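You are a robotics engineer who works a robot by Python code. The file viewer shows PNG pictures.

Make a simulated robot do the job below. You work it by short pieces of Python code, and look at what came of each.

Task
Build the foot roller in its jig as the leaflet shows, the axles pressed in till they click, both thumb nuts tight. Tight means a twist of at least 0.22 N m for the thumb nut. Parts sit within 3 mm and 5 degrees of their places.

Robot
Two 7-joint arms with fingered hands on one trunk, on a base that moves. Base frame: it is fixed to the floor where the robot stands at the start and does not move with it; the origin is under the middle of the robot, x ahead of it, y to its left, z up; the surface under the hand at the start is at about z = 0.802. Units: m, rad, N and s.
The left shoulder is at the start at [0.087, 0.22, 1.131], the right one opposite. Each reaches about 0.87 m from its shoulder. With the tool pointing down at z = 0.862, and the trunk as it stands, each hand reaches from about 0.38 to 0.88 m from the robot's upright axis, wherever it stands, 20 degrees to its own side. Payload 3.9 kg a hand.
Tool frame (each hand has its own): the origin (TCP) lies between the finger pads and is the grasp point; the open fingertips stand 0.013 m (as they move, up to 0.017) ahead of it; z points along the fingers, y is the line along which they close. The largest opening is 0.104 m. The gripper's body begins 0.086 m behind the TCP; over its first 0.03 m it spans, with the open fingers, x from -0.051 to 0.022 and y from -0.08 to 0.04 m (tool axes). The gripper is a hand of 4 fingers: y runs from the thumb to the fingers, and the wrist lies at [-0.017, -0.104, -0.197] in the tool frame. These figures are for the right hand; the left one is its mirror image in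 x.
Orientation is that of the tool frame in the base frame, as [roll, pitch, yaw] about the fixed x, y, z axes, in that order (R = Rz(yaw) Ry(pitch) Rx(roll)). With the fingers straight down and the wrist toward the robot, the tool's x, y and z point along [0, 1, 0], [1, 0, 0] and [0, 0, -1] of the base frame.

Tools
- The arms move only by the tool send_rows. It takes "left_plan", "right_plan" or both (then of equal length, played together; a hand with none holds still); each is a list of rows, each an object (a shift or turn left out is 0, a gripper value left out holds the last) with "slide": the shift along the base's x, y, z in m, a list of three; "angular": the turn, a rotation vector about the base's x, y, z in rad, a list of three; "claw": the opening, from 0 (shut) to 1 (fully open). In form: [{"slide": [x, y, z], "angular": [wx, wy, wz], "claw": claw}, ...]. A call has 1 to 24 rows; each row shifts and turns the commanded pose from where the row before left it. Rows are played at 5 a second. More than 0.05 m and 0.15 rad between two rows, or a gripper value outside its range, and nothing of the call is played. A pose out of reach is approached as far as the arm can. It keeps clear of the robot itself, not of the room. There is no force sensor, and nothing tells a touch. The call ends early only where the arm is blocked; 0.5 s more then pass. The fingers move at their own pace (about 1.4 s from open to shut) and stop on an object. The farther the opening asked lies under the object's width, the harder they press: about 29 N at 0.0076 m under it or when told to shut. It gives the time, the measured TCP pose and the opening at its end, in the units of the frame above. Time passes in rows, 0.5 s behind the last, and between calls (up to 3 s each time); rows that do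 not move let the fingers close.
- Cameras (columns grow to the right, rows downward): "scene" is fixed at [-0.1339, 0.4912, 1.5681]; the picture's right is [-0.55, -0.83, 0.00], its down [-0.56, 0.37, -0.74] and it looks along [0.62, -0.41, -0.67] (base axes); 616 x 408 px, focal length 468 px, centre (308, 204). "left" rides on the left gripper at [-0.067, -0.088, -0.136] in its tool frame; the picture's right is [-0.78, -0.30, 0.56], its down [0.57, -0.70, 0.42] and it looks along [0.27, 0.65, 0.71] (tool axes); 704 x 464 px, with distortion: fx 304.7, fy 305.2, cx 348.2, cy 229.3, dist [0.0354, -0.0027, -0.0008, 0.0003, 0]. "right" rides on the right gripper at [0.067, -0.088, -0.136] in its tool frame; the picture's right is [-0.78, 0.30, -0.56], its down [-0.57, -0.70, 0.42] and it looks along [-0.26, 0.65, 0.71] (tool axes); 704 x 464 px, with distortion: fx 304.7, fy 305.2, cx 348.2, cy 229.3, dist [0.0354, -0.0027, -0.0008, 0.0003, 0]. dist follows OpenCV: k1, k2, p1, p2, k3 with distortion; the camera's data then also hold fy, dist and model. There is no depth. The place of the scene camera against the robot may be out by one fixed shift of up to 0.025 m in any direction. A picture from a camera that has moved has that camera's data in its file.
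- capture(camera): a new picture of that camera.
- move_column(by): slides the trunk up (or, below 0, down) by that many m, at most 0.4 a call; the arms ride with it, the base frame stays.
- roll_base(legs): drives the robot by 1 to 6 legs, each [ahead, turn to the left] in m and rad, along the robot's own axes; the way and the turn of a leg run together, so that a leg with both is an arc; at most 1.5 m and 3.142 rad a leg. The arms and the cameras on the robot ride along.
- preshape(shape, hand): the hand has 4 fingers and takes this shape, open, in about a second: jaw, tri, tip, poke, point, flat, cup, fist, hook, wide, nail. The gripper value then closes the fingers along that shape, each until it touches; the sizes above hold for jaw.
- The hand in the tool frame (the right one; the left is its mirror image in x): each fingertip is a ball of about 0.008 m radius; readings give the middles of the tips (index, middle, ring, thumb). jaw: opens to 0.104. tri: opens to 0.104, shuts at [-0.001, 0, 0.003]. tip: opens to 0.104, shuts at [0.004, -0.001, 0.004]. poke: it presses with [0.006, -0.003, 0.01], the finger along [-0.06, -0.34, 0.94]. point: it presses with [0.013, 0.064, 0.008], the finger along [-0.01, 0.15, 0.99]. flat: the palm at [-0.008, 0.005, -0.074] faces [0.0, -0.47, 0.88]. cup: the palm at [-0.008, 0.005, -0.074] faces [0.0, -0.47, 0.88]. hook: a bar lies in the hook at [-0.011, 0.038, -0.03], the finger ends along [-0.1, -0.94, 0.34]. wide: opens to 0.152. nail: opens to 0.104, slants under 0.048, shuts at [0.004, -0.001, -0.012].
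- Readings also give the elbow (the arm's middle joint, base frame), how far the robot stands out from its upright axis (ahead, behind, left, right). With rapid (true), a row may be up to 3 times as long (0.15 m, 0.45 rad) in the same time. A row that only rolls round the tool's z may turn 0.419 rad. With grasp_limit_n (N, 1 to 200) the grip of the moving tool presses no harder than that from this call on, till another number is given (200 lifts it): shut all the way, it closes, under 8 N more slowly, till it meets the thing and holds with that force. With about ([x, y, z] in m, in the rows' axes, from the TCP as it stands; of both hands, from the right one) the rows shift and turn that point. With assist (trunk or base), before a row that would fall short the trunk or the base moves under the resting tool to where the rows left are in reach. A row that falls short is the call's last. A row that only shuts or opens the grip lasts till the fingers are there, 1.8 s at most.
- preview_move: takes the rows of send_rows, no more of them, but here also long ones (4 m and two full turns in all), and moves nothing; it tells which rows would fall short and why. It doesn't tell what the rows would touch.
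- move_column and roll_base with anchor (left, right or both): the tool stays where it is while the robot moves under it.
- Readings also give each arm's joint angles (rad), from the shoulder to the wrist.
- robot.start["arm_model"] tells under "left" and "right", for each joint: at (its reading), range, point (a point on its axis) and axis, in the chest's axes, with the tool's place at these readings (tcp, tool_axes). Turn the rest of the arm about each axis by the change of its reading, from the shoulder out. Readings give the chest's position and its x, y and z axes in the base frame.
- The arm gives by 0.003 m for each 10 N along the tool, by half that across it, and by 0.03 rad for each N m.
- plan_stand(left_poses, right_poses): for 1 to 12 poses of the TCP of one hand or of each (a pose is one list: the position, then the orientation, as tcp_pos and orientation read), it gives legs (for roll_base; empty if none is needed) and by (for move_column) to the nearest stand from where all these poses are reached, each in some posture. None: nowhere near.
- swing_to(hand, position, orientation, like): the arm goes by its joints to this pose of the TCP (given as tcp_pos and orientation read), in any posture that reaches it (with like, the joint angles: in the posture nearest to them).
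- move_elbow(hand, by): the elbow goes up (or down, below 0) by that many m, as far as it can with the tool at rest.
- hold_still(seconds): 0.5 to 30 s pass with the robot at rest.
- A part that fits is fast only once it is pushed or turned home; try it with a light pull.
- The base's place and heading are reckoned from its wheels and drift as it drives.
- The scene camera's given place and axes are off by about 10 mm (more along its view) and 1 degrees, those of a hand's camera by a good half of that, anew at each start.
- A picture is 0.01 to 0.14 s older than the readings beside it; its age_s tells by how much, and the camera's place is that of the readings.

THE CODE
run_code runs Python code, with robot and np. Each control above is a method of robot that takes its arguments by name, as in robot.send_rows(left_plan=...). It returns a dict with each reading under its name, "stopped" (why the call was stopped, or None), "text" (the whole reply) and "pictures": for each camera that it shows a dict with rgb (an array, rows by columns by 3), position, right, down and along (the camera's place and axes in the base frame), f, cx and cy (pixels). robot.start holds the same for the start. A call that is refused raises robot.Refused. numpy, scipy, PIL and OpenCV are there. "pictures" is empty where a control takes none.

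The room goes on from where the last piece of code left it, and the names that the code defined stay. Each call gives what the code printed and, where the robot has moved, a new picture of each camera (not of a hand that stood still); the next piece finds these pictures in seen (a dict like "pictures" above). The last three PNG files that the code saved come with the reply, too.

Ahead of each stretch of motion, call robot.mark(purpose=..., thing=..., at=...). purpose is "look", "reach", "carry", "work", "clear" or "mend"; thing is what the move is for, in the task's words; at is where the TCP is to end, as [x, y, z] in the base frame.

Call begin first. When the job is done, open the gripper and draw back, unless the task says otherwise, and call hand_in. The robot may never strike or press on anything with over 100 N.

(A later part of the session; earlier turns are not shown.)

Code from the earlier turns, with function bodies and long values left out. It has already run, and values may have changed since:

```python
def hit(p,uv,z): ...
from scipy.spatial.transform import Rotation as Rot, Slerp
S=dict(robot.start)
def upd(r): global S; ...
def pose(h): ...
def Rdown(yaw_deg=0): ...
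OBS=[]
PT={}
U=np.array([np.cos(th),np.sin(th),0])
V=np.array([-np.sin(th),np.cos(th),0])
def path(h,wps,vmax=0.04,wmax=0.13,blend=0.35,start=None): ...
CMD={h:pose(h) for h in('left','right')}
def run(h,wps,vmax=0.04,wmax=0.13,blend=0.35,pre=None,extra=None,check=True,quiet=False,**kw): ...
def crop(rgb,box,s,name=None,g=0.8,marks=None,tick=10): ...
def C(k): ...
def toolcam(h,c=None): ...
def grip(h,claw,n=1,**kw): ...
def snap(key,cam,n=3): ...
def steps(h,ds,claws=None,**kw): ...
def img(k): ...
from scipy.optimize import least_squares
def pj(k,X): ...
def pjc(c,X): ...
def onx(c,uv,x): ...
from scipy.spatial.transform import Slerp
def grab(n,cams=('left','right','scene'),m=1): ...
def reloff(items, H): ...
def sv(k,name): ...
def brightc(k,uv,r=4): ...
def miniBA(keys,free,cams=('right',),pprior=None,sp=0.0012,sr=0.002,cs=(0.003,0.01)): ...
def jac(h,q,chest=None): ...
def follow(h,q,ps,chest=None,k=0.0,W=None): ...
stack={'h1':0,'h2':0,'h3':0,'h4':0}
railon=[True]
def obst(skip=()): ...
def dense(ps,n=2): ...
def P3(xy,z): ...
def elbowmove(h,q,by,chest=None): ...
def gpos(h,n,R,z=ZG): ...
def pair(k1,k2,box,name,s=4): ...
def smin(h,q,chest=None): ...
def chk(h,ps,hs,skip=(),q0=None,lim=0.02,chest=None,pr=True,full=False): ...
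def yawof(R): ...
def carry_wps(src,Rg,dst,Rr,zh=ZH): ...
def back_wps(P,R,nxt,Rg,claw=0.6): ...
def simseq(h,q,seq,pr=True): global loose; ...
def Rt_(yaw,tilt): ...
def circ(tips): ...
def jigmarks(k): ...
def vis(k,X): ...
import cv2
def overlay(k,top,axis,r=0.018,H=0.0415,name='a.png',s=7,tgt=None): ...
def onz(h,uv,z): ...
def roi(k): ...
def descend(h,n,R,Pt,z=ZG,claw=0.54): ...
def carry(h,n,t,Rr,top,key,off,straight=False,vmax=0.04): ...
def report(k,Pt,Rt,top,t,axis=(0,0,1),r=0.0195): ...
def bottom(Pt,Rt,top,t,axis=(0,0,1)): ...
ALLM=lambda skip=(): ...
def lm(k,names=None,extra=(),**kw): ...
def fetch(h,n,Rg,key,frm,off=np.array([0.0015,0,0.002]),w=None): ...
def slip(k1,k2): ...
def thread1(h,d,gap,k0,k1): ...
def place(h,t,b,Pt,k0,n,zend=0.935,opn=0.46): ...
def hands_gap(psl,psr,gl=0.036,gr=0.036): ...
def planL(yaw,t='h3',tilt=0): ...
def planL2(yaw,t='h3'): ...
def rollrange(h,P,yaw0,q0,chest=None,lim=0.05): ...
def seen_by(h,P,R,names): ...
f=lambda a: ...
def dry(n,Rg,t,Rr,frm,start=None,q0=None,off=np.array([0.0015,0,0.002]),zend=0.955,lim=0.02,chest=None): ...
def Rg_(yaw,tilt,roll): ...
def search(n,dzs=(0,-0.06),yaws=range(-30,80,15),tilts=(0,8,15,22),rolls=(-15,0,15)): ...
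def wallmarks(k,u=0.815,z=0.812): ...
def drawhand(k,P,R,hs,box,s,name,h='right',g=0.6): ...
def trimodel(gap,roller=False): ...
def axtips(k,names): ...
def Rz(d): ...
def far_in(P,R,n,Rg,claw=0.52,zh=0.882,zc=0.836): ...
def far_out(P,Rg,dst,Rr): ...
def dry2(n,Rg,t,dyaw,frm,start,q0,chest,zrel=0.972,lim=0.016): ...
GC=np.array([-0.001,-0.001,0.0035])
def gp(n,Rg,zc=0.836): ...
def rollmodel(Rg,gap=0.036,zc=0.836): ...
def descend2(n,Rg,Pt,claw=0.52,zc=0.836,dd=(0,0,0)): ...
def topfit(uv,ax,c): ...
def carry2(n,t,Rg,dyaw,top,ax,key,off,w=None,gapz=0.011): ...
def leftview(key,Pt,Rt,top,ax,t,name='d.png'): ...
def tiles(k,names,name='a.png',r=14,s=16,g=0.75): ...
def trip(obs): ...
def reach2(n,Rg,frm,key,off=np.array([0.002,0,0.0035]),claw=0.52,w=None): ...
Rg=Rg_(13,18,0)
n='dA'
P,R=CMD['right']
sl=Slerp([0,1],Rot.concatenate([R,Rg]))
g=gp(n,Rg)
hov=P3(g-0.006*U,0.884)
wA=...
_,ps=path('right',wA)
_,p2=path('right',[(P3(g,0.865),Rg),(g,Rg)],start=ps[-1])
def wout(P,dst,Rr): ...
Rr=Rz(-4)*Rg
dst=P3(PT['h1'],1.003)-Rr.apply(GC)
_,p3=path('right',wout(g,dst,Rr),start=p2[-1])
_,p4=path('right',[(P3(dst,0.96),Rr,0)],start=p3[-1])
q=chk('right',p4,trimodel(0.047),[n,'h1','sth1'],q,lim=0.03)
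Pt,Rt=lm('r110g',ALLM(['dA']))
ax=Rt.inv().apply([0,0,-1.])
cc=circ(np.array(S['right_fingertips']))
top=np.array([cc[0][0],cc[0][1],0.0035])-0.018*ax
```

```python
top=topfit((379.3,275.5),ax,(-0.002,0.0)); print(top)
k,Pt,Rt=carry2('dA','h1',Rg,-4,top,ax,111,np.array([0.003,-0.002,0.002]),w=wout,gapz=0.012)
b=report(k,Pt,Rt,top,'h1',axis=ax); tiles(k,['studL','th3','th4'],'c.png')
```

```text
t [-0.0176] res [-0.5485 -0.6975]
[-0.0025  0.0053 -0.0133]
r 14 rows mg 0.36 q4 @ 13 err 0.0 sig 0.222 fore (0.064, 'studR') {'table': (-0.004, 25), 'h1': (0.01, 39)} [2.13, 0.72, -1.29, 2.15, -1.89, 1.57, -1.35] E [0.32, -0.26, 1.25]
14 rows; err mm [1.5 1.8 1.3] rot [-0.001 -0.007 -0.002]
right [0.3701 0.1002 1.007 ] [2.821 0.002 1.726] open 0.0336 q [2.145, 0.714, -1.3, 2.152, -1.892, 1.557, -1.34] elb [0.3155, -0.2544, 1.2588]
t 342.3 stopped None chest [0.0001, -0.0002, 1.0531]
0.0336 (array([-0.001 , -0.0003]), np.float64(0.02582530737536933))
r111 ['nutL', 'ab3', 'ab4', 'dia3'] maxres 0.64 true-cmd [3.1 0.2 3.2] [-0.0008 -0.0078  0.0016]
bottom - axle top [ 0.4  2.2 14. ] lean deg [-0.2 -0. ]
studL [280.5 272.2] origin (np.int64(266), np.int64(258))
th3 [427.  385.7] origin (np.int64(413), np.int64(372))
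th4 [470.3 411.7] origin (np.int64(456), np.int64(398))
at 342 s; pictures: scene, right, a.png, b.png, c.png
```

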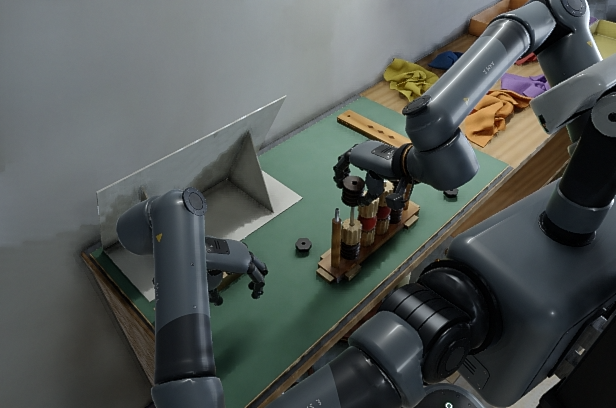

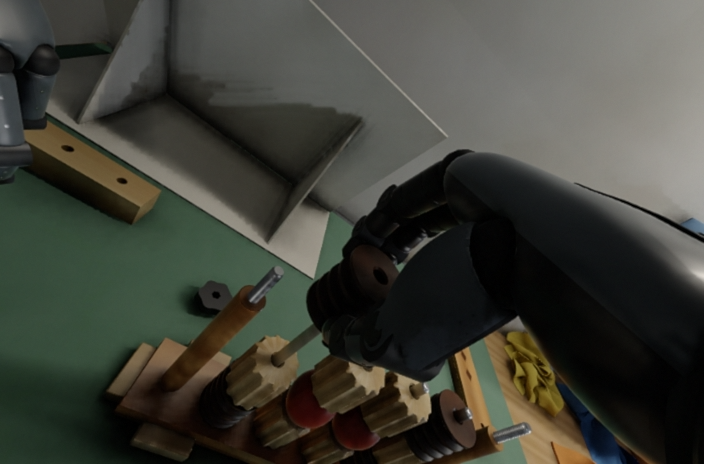

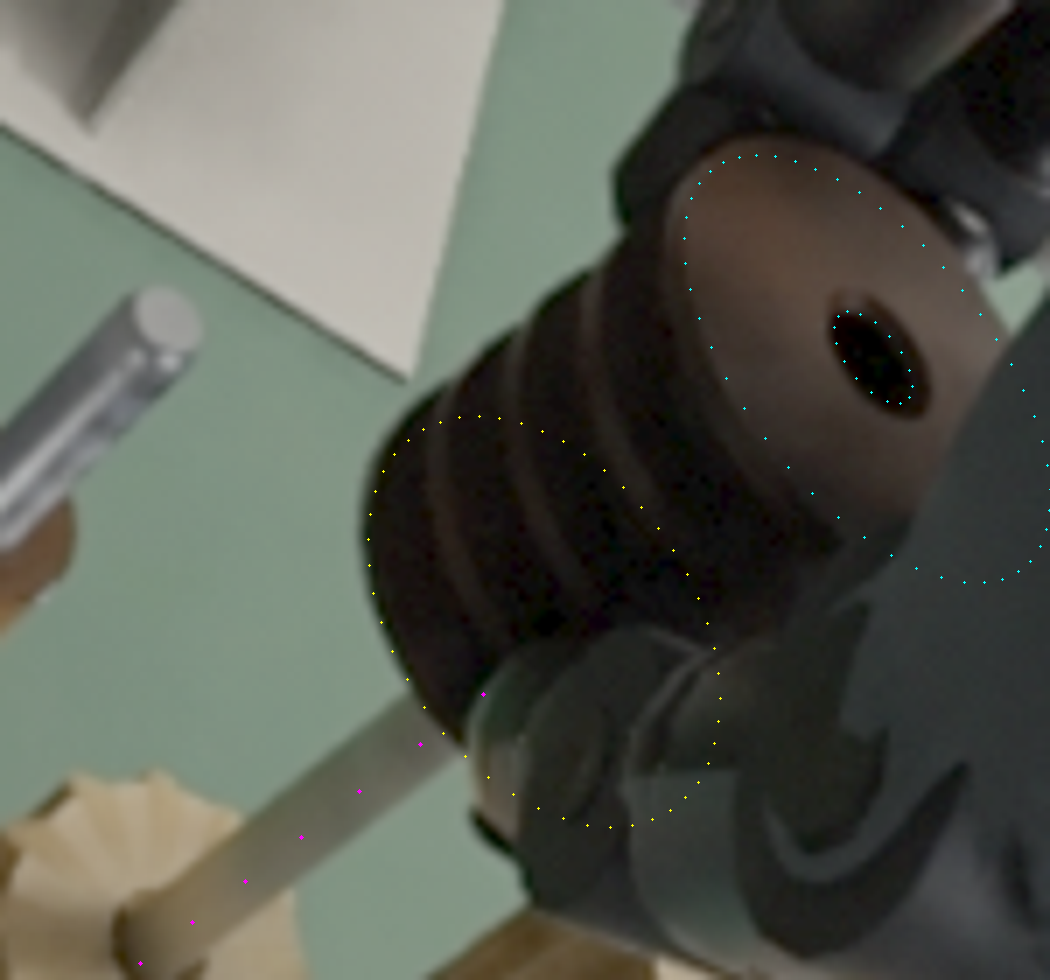

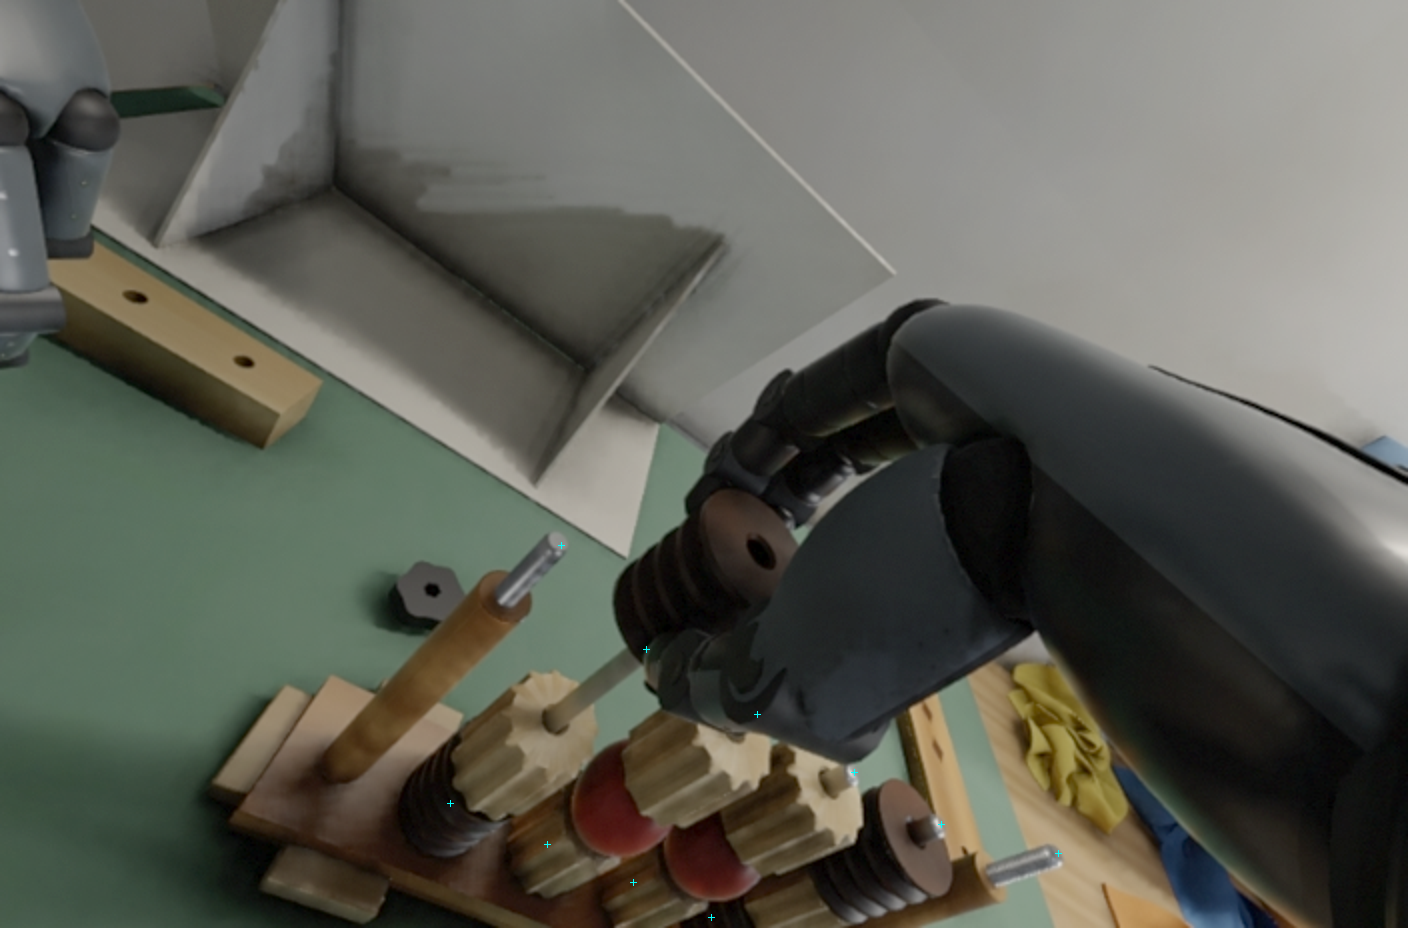

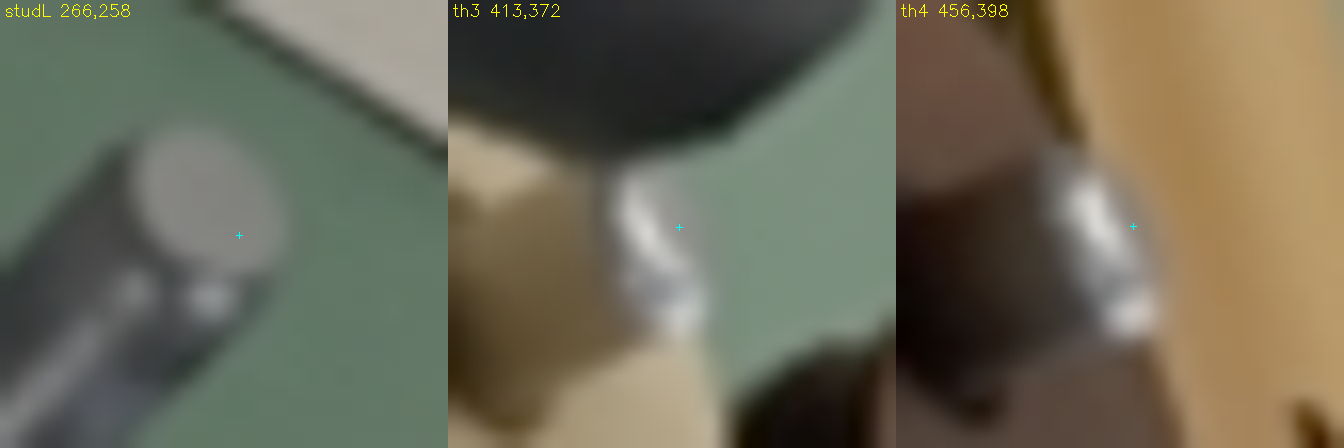

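```python
bb=np.array([0.0005,0.0019,0.013])
ok=place('right','h1',bb,Pt,'r111',112,zend=0.962); print(ok,stack)
crop(img('r112a'),(150,180,520,450),3,'a.png',g=0.65)
if ok: crop(img('r112c'),(150,180,520,450),3,'b.png',g=0.65)
```

```text
err mm [1.1 0.8 0.9] rot [-0.001 -0.004  0.   ] pos [0.3692 0.0973 0.9806] open 0.0336 None 344.0
slip (0, 0, 1.0)
err mm [0.9 0.9 1. ] rot [-0.001 -0.004  0.   ] pos [0.369  0.0974 0.9598] open 0.0341 None 344.9
opening 0.0472 tips [[0.0099, 0.0312, 0.004], [-0.0104, 0.0319, 0.0038], [-0.0305, -0.0066, -0.0543], [0.0006, -0.0321, 0.003]] err [0.4 0.6 0.8] None 346.4
True {'h1': 3, 'h2': 3, 'h3': 3, 'h4': 3}
at 346 s; pictures: scene, right, a.png, b.png
```

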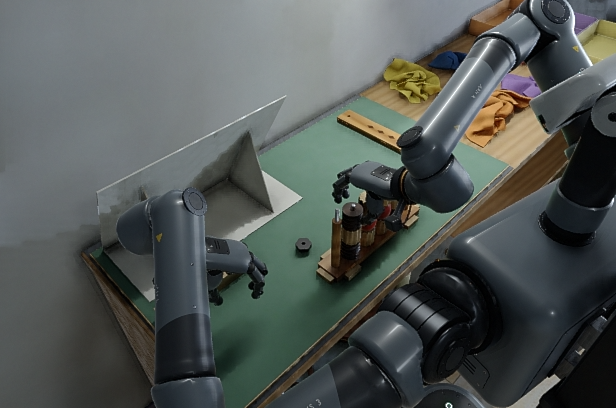

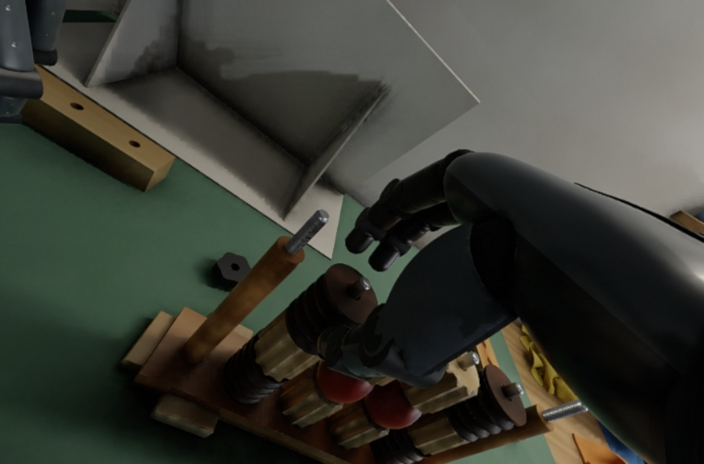

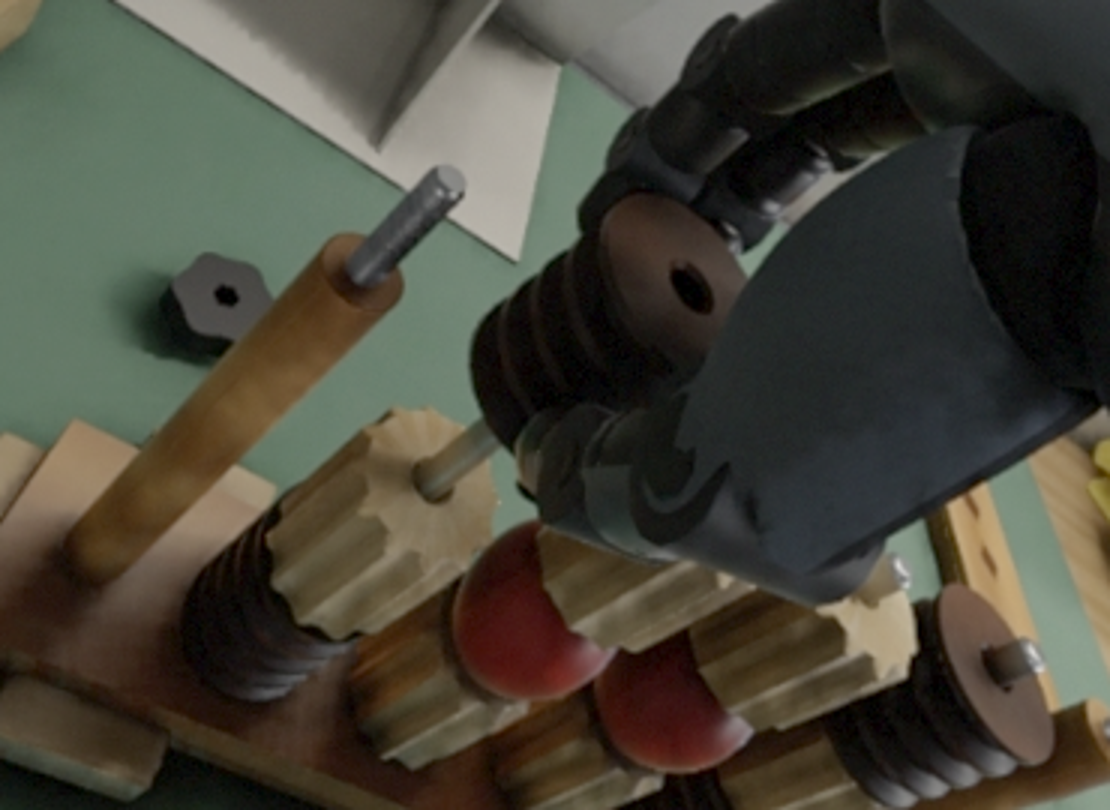

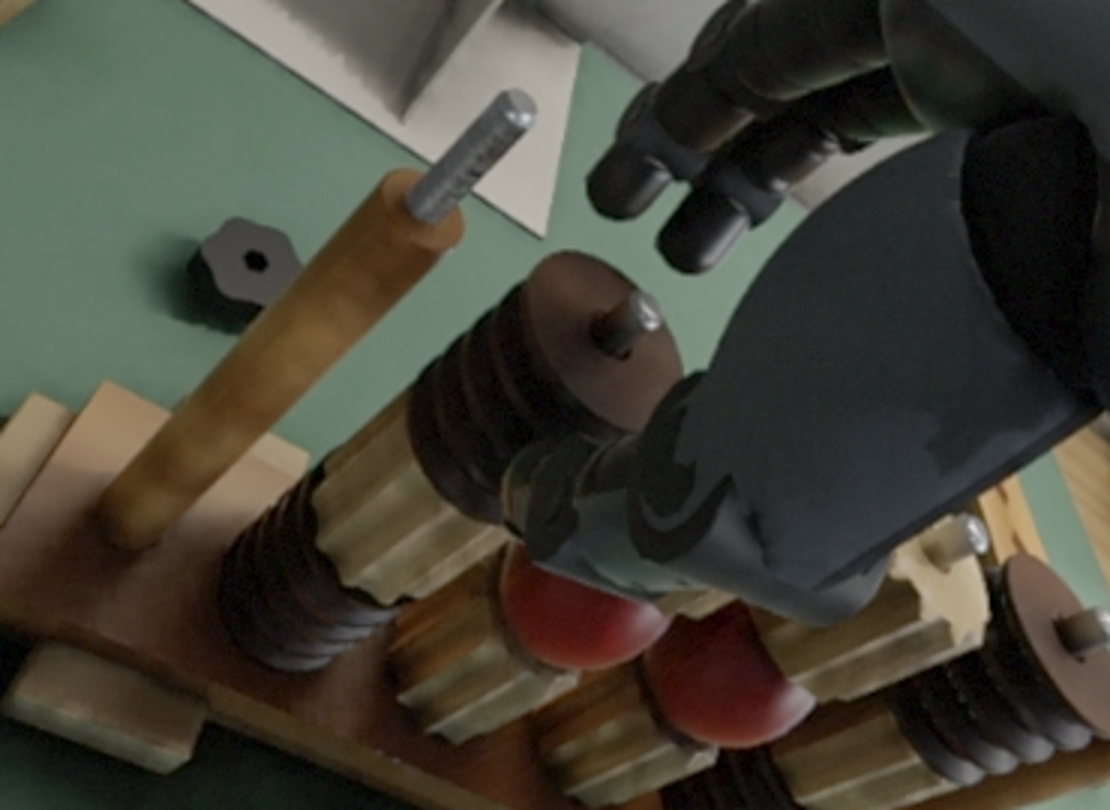

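```python
# rail end corners and hole from r105 / r106g
for k,pts in (('r105',[(100+47/3,100+733/3),(100+413/3,100+694/3),(186.5,384.8),(100+226/3,100+860/3),(100+295/3,100+852/3)]),):
    X=[hit(C(k),np.array(p)-0.33,0.8296) for p in pts]; print(np.round(X,4), 'width',np.linalg.norm(X[0]-X[1]),'hole',np.linalg.norm(X[3]-X[4]))
print(PT['railF'])
chL=np.array(S['chest position']); qr=np.array(S['right_joint angles'])
RC=(PT['railF']+PT['railN'])/2; d=PT['railF']-PT['railN']; yawr=np.degrees(np.arctan2(d[1],d[0]))-90; print(RC,yawr)
JC=(PT['studL']+PT['studR'])/2; d=PT['studL']-PT['studR']; yawj=np.degrees(np.arctan2(d[1],d[0]))-90; print(JC,yawj)
P,R=CMD['right']; Rp=Rdown(yawr); sl=Slerp([0,1],Rot.concatenate([R,Rp]))
wr=[(P3(P+0.004*U,0.998),R,0.46),(P3(P+0.055*U-0.02*V,1.014),sl(0.08),0.66),(np.array([0.56,-0.07,0.98]),sl(0.5),0.66),(P3(RC,0.875),Rp,0.66)]
_,ps=path('right',wr); q=chk('right',ps,trimodel(0.068),['h1','sth1'],lim=0.03)
_,p2=path('right',[(P3(RC,0.825),Rp)],start=ps[-1]); q=chk('right',p2,trimodel(0.068),['rail'],q,lim=0.03)
for dz in (0,0.08,0.16):
    ch=chL+[0,0,dz]; print('dz',dz)
    Rj=Rdown(yawj); s2=Slerp([0,1],Rot.concatenate([Rp,Rj]))
    _,p3=path('right',[(P3(RC,0.9+dz)-0.02*U,s2(0.05)),(np.array([0.52,-0.12,1.03]),s2(0.6)),(P3(JC+0.04*U,1.03),s2(0.98)),(P3(JC,1.015),Rj),(P3(JC,0.97),Rj)],start=(P3(RC,0.825+dz),Rp)); q3=chk('right',p3,trimodel(0.05),['rail'],q,chest=ch)
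    for st in ('studL','studR'):
        for by in (0,0.05,0.1):
            qq=elbowmove('right',q3,by,ch); rr=rollrange('right',P3(PT[st],0.995),0,qq,ch,lim=0.08); print(' ',st,by,rr[1],[(o[0],o[1]) for o in rr[2]])
```

```text
[[ 0.8095 -0.1807  0.8296]
 [ 0.8214 -0.2334  0.8296]
 [ 0.7934 -0.2116  0.8296]
 [ 0.7925 -0.2071  0.8296]
 [ 0.7937 -0.2166  0.8296]] width 0.054017699883189614 hole 0.009554708708618896
[ 0.7935 -0.2127  0.8296]
[ 0.6793 -0.2385  0.8297] -77.29085613235067
[0.3881 0.0233 0.9875] 12.167564449755716
r 15 rows mg 0.33 q4 @ 0 err 0.0 sig 0.324 fore (0.115, 'studR') {'h2': (0.024, 11), 'sth2': (0.028, 5)} [1.67, 0.81, -1.63, 1.02, -1.85, 1.65, -1.28] E [0.36, -0.32, 1.13]
r 2 rows mg 0.39 q6 @ 0 err 0.0 sig 0.32 fore (0.132, 'studR') {} [1.6, 0.78, -1.65, 1.01, -1.87, 1.58, -1.24] E [0.36, -0.32, 1.11]
dz 0
r 17 rows mg 0.32 q4 @ 16 err 0.0 sig 0.335 fore (0.138, 'studR') {'sth2': (0.012, 0), 'sth3': (0.011, 5)} [1.94, 1.04, -1.34, 2.19, -1.69, 1.36, -1.71] E [0.3, -0.35, 1.22]
  studL 0 [2.14, 0.56, -1.34, 1.83, -1.61, 1.55, -1.4] [(72, 'q7'), (-48, 'q6')]
  studL 0.05 [2.36, 0.59, -1.54, 1.83, -1.44, 1.36, -1.41] [(72, 'q7'), (-80, 'q6')]
  studL 0.1 [2.61, 0.57, -1.79, 1.84, -1.23, 1.14, -1.47] [(64, 'q7'), (-264, 'q1')]
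  studR 0 [1.9, 1.44, -1.33, 2.29, -1.62, 1.39, -1.84] [(40, 'q7'), (-56, 'q6')]
  studR 0.05 [2.19, 1.45, -1.65, 2.29, -1.56, 1.28, -1.84] [(40, 'q7'), (-96, 'q6')]
  studR 0.1 [2.55, 1.41, -2.04, 2.28, -1.48, 1.12, -1.85] [(40, 'q7'), (-176, 'q3')]
dz 0.08
r 17 rows mg 0.26 q4 @ 16 err 0.0 sig 0.335 fore (0.177, 'h3') {'sth2': (0.012, 0), 'sth3': (0.011, 5)} [1.84, 0.95, -1.46, 2.25, -1.91, 1.3, -1.56] E [0.33, -0.34, 1.27]
  studL 0 [2.0, 0.47, -1.4, 1.89, -1.78, 1.53, -1.28] [(72, 'q7'), (-48, 'q6')]
  studL 0.05 [2.2, 0.48, -1.56, 1.88, -1.64, 1.35, -1.25] [(72, 'q7'), (-304, 'q7')]
  studL 0.1 [2.4, 0.46, -1.73, 1.88, -1.49, 1.16, -1.25] [(72, 'q7'), (-312, 'q1')]
  studR 0 [1.82, 1.39, -1.48, 2.38, -1.83, 1.29, -1.68] [(40, 'q7'), (-72, 'q6')]
  studR 0.05 [2.08, 1.37, -1.74, 2.37, -1.79, 1.18, -1.65] [(40, 'q7'), (-304, 'q3')]
  studR 0.1 [2.37, 1.31, -2.05, 2.36, -1.73, 1.03, -1.61] [(40, 'q7'), (-240, 'q3')]
dz 0.16
r 17 rows mg 0.26 q4 @ 15 err 0.0 sig 0.335 fore (0.177, 'h3') {'sth2': (0.012, 0), 'sth3': (0.011, 5)} [1.73, 0.83, -1.59, 2.24, -2.15, 1.26, -1.42] E [0.35, -0.32, 1.31]
  studL 0 [1.83, 0.36, -1.47, 1.89, -1.99, 1.53, -1.19] [(72, 'q7'), (-48, 'q6')]
  studL 0.05 [2.01, 0.36, -1.59, 1.88, -1.86, 1.38, -1.13] [(72, 'q7'), (-88, 'q6')]
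  studL 0.1 [2.21, 0.33, -1.73, 1.87, -1.72, 1.2, -1.09] [(72, 'q7'), (-320, 'q7')]
  studR 0 [1.74, 1.27, -1.64, 2.39, -2.09, 1.22, -1.5] [(48, 'q7'), (-80, 'q6')]
  studR 0.05 [1.98, 1.22, -1.87, 2.38, -2.05, 1.11, -1.42] [(48, 'q7'), (-296, 'q7')]
  studR 0.1 [2.26, 1.1, -2.14, 2.37, -2.0, 0.94, -1.3] [(32, 'sing'), (-272, 'q3')]
at 346 s; pictures: none, as the robot has not moved
```

```python
off=np.array([0.001,0,0.002])
wr[-1]=(P3(RC,0.862)-off,Rp,0.67); wr[1]=(wr[1][0],wr[1][1],0.67); wr[2]=(wr[2][0],wr[2][1],0.67)
robot.mark(purpose='reach',thing='top rail',at=[float(RC[0]),float(RC[1]),0.827])
run('right',wr)
grab(113,('right','scene'),3); Pt,Rt=lm('r113',open=True)
crop(img('r113'),(0,0,704,464),2,'a.png',g=0.65,marks=pj('r113',[PT[x] for x in ALLM()]))
print(S['right_fingertips'],S['right_opening'])
```

```text
15 rows; err mm [0.7 0.4 1.1] rot [-0.001  0.005  0.002]
right [ 0.679  -0.2381  0.8611] [-3.141  0.005  0.224] open 0.0673 q [1.656, 0.805, -1.637, 1.018, -1.847, 1.634, -1.279] elb [0.3579, -0.3211, 1.128]
t 349.9 stopped None chest [0.0002, -0.0005, 1.0526]
r113 ['railN', 'railF', 'dia1', 'dia2'] maxres 0.86 true-cmd [ 1.4 -2.5  2.9] [-0.001   0.0077  0.001 ]
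[[0.0118, 0.0414, 0.004], [-0.0119, 0.0422, 0.0042], [-0.0303, -0.0062, -0.0537], [0.0, -0.0436, 0.0034]] 0.0673
at 350 s; pictures: scene, right, a.png
```

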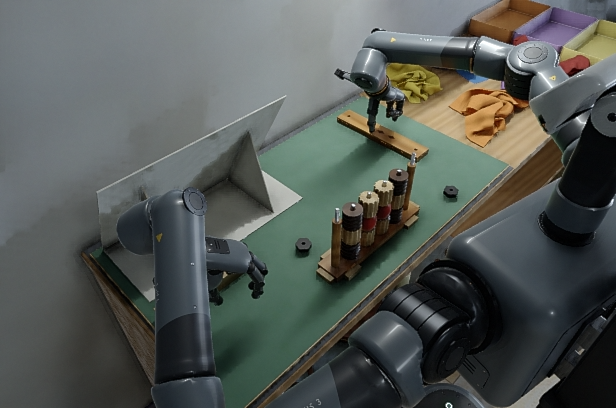

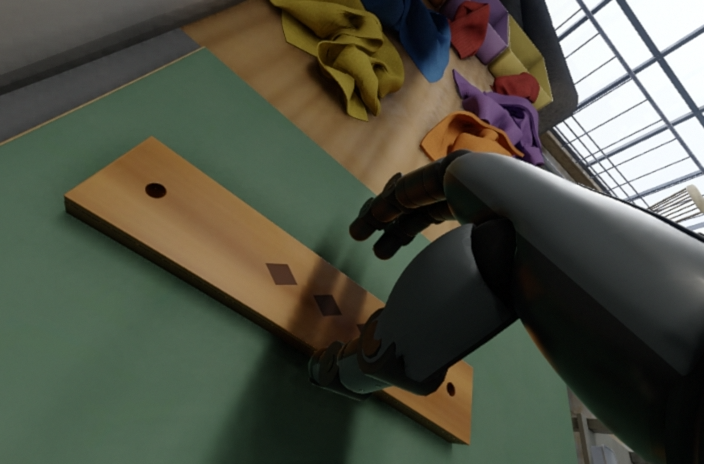

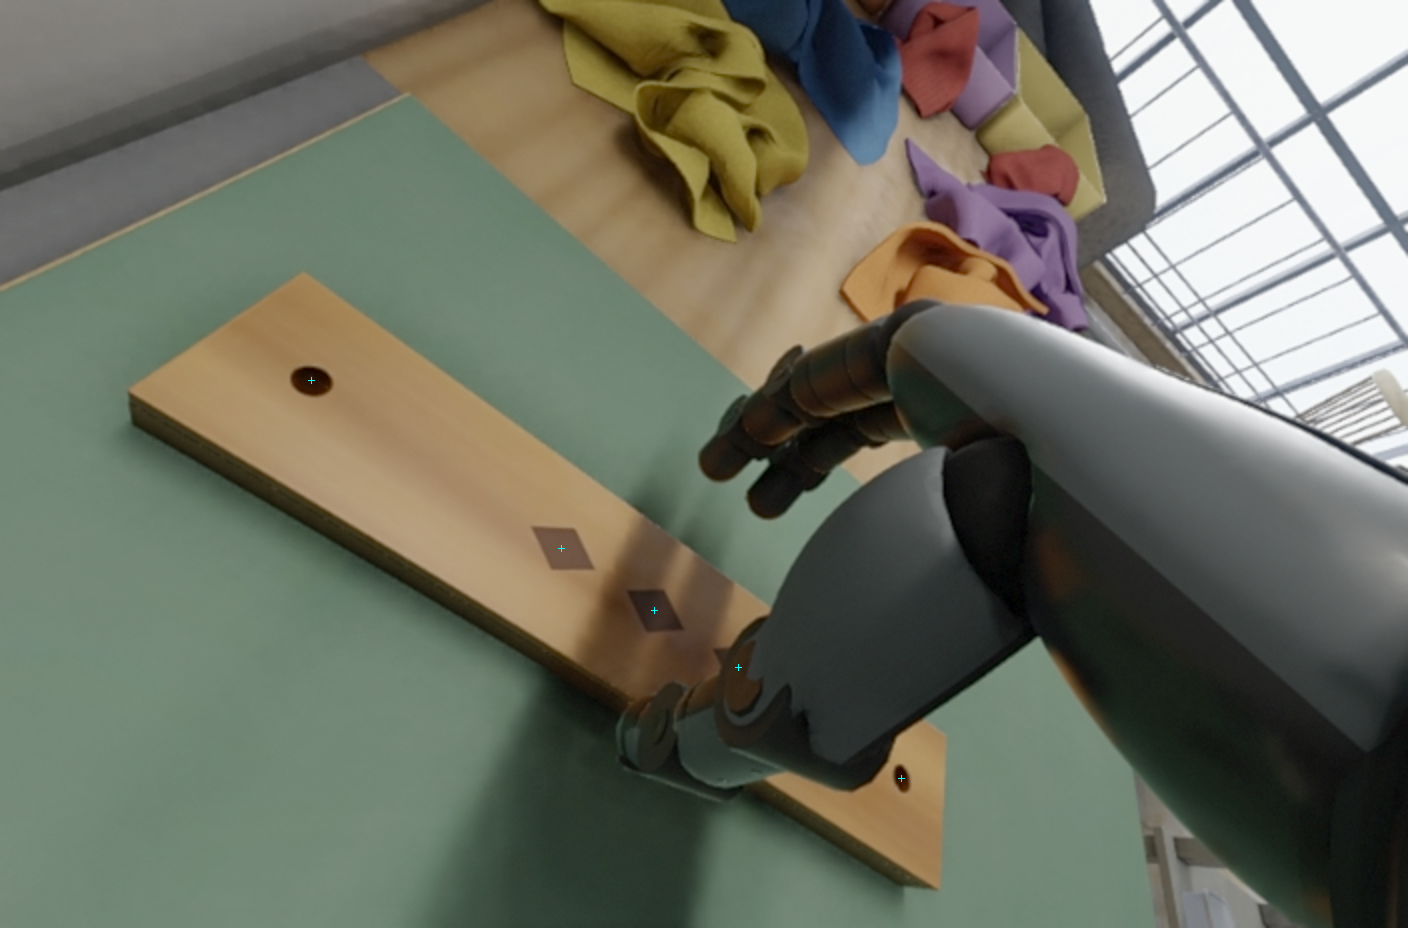

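```python
k='r113'
cor={'FL':(128.5,390.5),'FR':(302.5,271.5),'NR':(946,733),'NL':(939.5,888.5)}
ex=(PT['railF']-PT['railN']); ex[2]=0; ex/=np.linalg.norm(ex); ey=np.array([ex[1],-ex[0],0])
for n_,p in cor.items():
    X=hit(C(k),np.array(p)/2-0.25,0.8297)-RC; print(n_,round(X@ex,4),round(X@ey,4))
for n_ in ('railF','railN','dia1','dia2'):
    o=[o for o in OBS if o[0]==n_ and o[1]==k][0]; X=hit(C(k),o[2],0.8297)-RC; print(n_,o[2],round(X@ex,4),round(X@ey,4))
# thickness
s=least_squares(lambda z: pj(k,P3(hit(C(k),np.array(cor['FL'])/2-0.25,0.8297),z[0]))[0]-(np.array([132,423])/2-0.25),[0.812]); print('bottom z',s.x,s.fun)
tc=toolcam('right'); print(pjc(tc,np.array([[0.117,0,-0.003],[-0.117,0,-0.003],[-0.141,0.026,-0.003],[-0.141,-0.026,-0.003],[0.141,0.026,-0.003],[0.141,-0.026,-0.003]])))
print('centre in tool',Rt.inv().apply(RC-Pt),'yaw err',np.degrees(np.arctan2(*Rt.inv().apply(ex)[[1,0]])))
```

```text
FL 0.1395 -0.027
FR 0.14 0.0266
NR -0.1407 0.0281
NL -0.1404 -0.0264
railF [155.2974 190.0561] 0.1171 -0.0002
railN [450.3912 388.8135] -0.1174 0.0001
dia1 [281.0259 273.9461] 0.0359 -0.0001
dia2 [325.9859 304.2355] 0.0007 -0.0001
bottom z [0.8136] [ 1.0326 -0.1774]
[[169.6001 148.5252]
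 [496.4739 382.9064]
 [517.4888 361.713 ]
 [522.6477 445.0178]
 [159.9     87.3801]
 [ 60.6751 141.6854]]
centre in tool [ 0.0005 -0.0025  0.0331] yaw err 0.05626558869953554
at 350 s; pictures: none, as the robot has not moved
```

```python
d=P3(RC,0.8272)-Rp.apply([0,-0.0007,0])-Pt; print(np.round(d*1000,1))
steps('right',[[0.6*d[0],0.6*d[1],0.2*d[2]],[0.4*d[0],0.4*d[1],0.33*d[2]],[0,0,0.3*d[2]],[0,0,0.17*d[2]]],[0.64]*4)
grip('right',0.0,grasp_limit_n=20)
snap('r114','right',3); Pt,Rt=lm('r114',open=True)
print('centre in tool',Rt.inv().apply(RC-Pt))
crop(img('r114'),(0,0,704,464),2,'a.png',g=0.65,marks=pj('r114',[PT[x] for x in ALLM()]))
```

```text
[ -0.2   1.8 -35.7]
err mm [ 3.  -0.2 -0.2] rot [-0.002  0.003 -0.001] pos [ 0.6811 -0.2368  0.8241] open 0.0655 None 351.1
opening 0.0466 tips [[0.0101, 0.0312, 0.0041], [-0.011, 0.0321, 0.0039], [-0.0295, -0.0067, -0.0597], [0.0004, -0.0324, 0.0033]] err [ 2.7 -0.2 -0.2] None 352.6
r114 ['railN', 'dia1'] maxres 0.04 true-cmd [ 2.9 -2.7  1.7] [-0.005   0.0047  0.0009]
centre in tool [-0.0015 -0.0012 -0.0037]
at 353 s; pictures: scene, right, a.png
```

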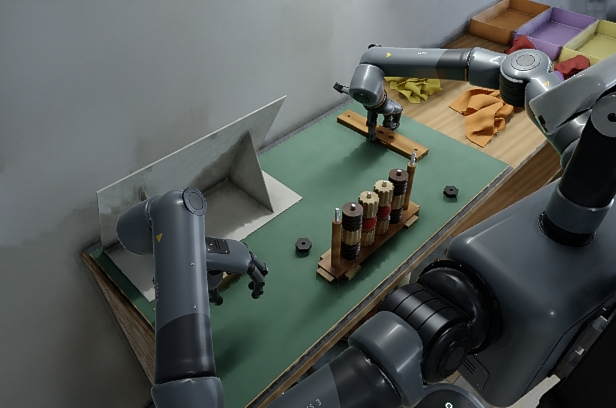

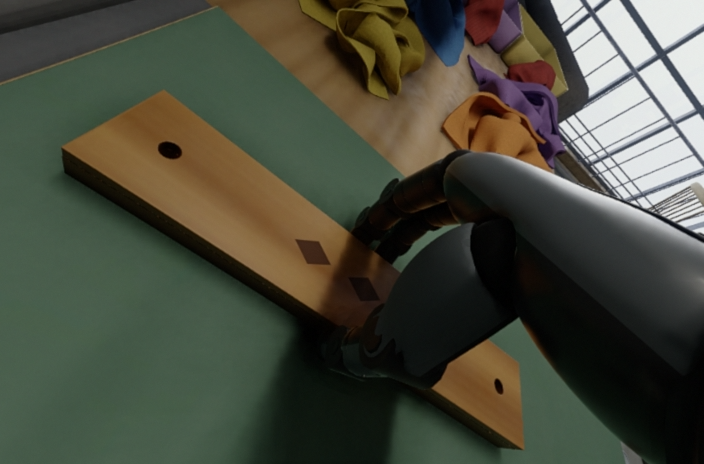

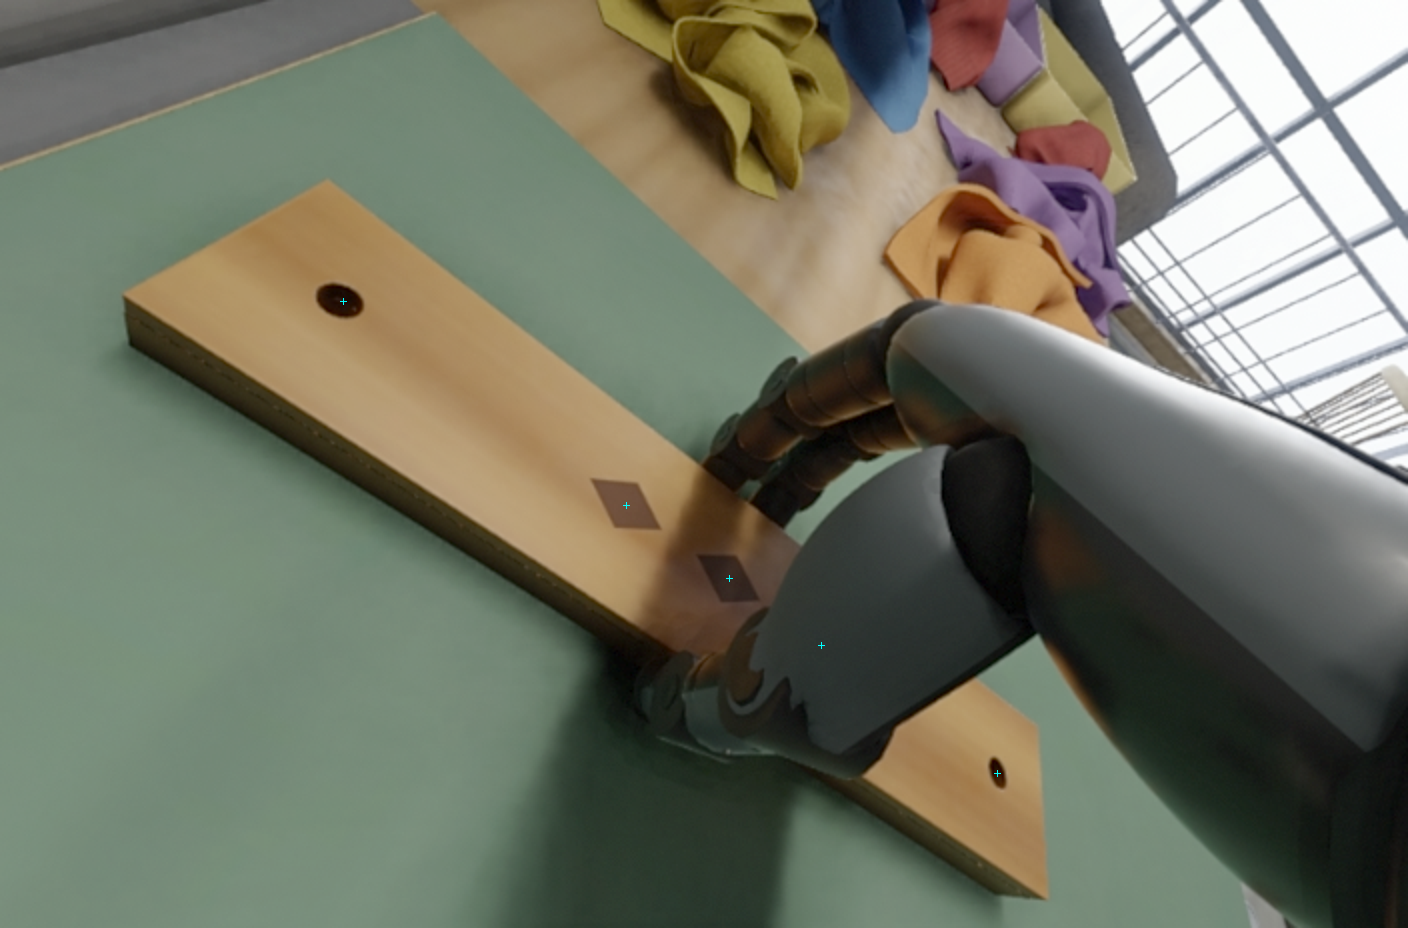

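```python
railon[0]=False
def railmodel(gap=0.05):
    return np.vstack([trimodel(gap),[(x,y,0.0055,0.0125) for x in np.linspace(-0.131,0.131,15) for y in (-0.018,0,0.018)]])
Rj=Rdown(yawj); s2=Slerp([0,1],Rot.concatenate([Rp,Rj])); P,R=CMD['right']
offJ=np.array([0.003,-0.0015,0.002])
pre=P3(JC+0.048*U,1.022)-offJ
wj=[(P+[-0.05,0.015,0.08+0.05],s2(0.12),0),(np.array([0.54,-0.125,1.022]),s2(0.55),0),(P3(JC+0.085*U-0.025*V,1.028),s2(0.93),0),(pre,Rj,0)]
ch=np.array(S['chest position'])+[0,0,0.08]
_,ps=path('right',wj,vmax=0.03,wmax=0.11,start=(P+[0,0,0.08],R)); q=chk('right',ps,railmodel(),[],chest=ch,lim=0.08)
print(seen_by('right',pre+offJ,Rj,['studL','studR','th1','th2','th3','th4','nutL','nutR','ab4']))
print(pjc(tc,np.array([[0.117,-0.027,0.0135],[-0.117,-0.027,0.0135]])))
```

```text
r 17 rows mg 0.4 q6 @ 2 err 0.0 sig 0.347 fore (0.17, 'studR') {'plate': (0.077, 27), 'wall': (0.053, 27), 'postL': (0.048, 28), 'studL': (0.023, 28), 'postR': (0.048, 64), 'studR': (0.023, 64), 'h1': (0.039, 34), 'h2': (0.039, 43), 'h3': (0.039, 49), 'h4': (0.039, 58), 'sth1': (0.048, 34), 'sth2': (0.048, 43), 'sth3': (0.048, 49), 'sth4': (0.047, 58)} [1.88, 0.96, -1.41, 2.08, -1.79, 1.29, -1.75] E [0.32, -0.34, 1.28]
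{'studL': ([79, 256], ''), 'studR': ([443, 463], ''), 'th1': ([167, 316], ''), 'th2': ([246, 359], ''), 'th3': ([313, 397], ''), 'th4': ([371, 430], ''), 'nutL': ([161, 241], ''), 'ab4': ([67, 108], '')}
[[120.7527 203.5392]
 [473.3108 428.0189]]
at 353 s; pictures: none, as the robot has not moved
```

```python
for du in (0.036,0.028,0.02):
    print(du,seen_by('right',P3(JC+du*U,1.02),Rj,['studL','studR','th1','th4']))
pre=P3(JC+0.028*U,1.02)-offJ
robot.mark(purpose='carry',thing='top rail',at=[float(JC[0]),float(JC[1]),0.971])
r=upd(robot.move_column(by=0.08,anchor='left')); print(r['stopped'],r['clock'],S['chest position'],S['right_opening'])
CMD['right']=(CMD['right'][0]+[0,0,0.08],CMD['right'][1]); print(np.round((pose('right')[0]-CMD['right'][0])*1000,1))
snap('r115','right',2)
def railtrack(k0,k1,pts):
    a=img(k0).astype(np.float32); b=img(k1).astype(np.float32); out=[]
    for u,v in pts:
        u,v=int(round(u)),int(round(v)); t=a[v-14:v+15,u-16:u+17].mean(2); r=cv2.matchTemplate(b[v-34:v+35,u-36:u+37].mean(2),t,cv2.TM_CCOEFF_NORMED); j=np.unravel_index(r.argmax(),r.shape); out.append((int(j[1]-20),int(j[0]-20),round(float(r.max()),2)))
    return out
tr=railtrack('r114','r115',[(170,150),(498,386),(313,252)]); print(tr)
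assert max(abs(t[0])+abs(t[1]) for t in tr)<10
P,R=CMD['right']
wj=[(P+[-0.05,0.015,0.05],s2(0.12),0),(np.array([0.54,-0.125,1.022]),s2(0.55),0),(P3(JC+0.075*U-0.022*V,1.028),s2(0.93),0),(pre,Rj,0)]
run('right',wj,vmax=0.03,wmax=0.11)
grab(116,('right','scene','left'),3); print(railtrack('r114','r116',[(170,150),(498,386),(313,252)]))
Pt,Rt=lm('r116',['nutL','ab4','ab3'])
crop(img('r116'),(0,0,704,464),2,'a.png',g=0.65,marks=jigmarks('r116')); tiles('r116',['studL','th1','th4'],'b.png'); tiles('r116',['th2','th3','studR'],'c.png')
```

```text
0.036 {'studL': ([102, 235], ''), 'studR': ([448, 441], ''), 'th1': ([184, 296], ''), 'th4': ([378, 410], '')}
0.028 {'studL': ([117, 224], ''), 'studR': ([449, 428], ''), 'th1': ([193, 284], ''), 'th4': ([381, 398], '')}
0.02 {'studL': ([130, 213], ''), 'studR': ([450, 415], ''), 'th1': ([202, 273], ''), 'th4': ([384, 386], '')}
None 354.6 [-0.0, -0.0005, 1.1341] 0.0463
[ 1.8  0.7 -1. ]
[(-1, 2, 1.0), (1, 0, 0.99), (0, 1, 0.99)]
17 rows; err mm [ 3.6 -0.3 -0.3] rot [-0.002 -0.001 -0.002]
right [0.4161 0.03   1.0177] [-3.142  0.002  1.781] open 0.0462 q [1.881, 0.977, -1.393, 2.135, -1.789, 1.314, -1.712] elb [0.3191, -0.3438, 1.2832]
t 358.4 stopped None chest [0.0006, 0.0009, 1.1315]
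[(1, -1, 0.98), (0, 2, 0.99), (-1, -1, 0.95)]
r116 ['ab4', 'ab3'] maxres 0.24 true-cmd [ 3.9 -1.6  1.8] [-0.0043 -0.0024 -0.0021]
studL [114.1 224.1] origin (np.int64(100), np.int64(210))
th1 [191.5 285.4] origin (np.int64(177), np.int64(271))
th4 [380.3 398.6] origin (np.int64(366), np.int64(385))
th2 [263.5 327.9] origin (np.int64(249), np.int64(314))
th3 [325.5 365.1] origin (np.int64(312), np.int64(351))
studR [448.2 428.6] origin (np.int64(434), np.int64(415))
at 358 s; pictures: scene, right, a.png, b.png, c.png
```

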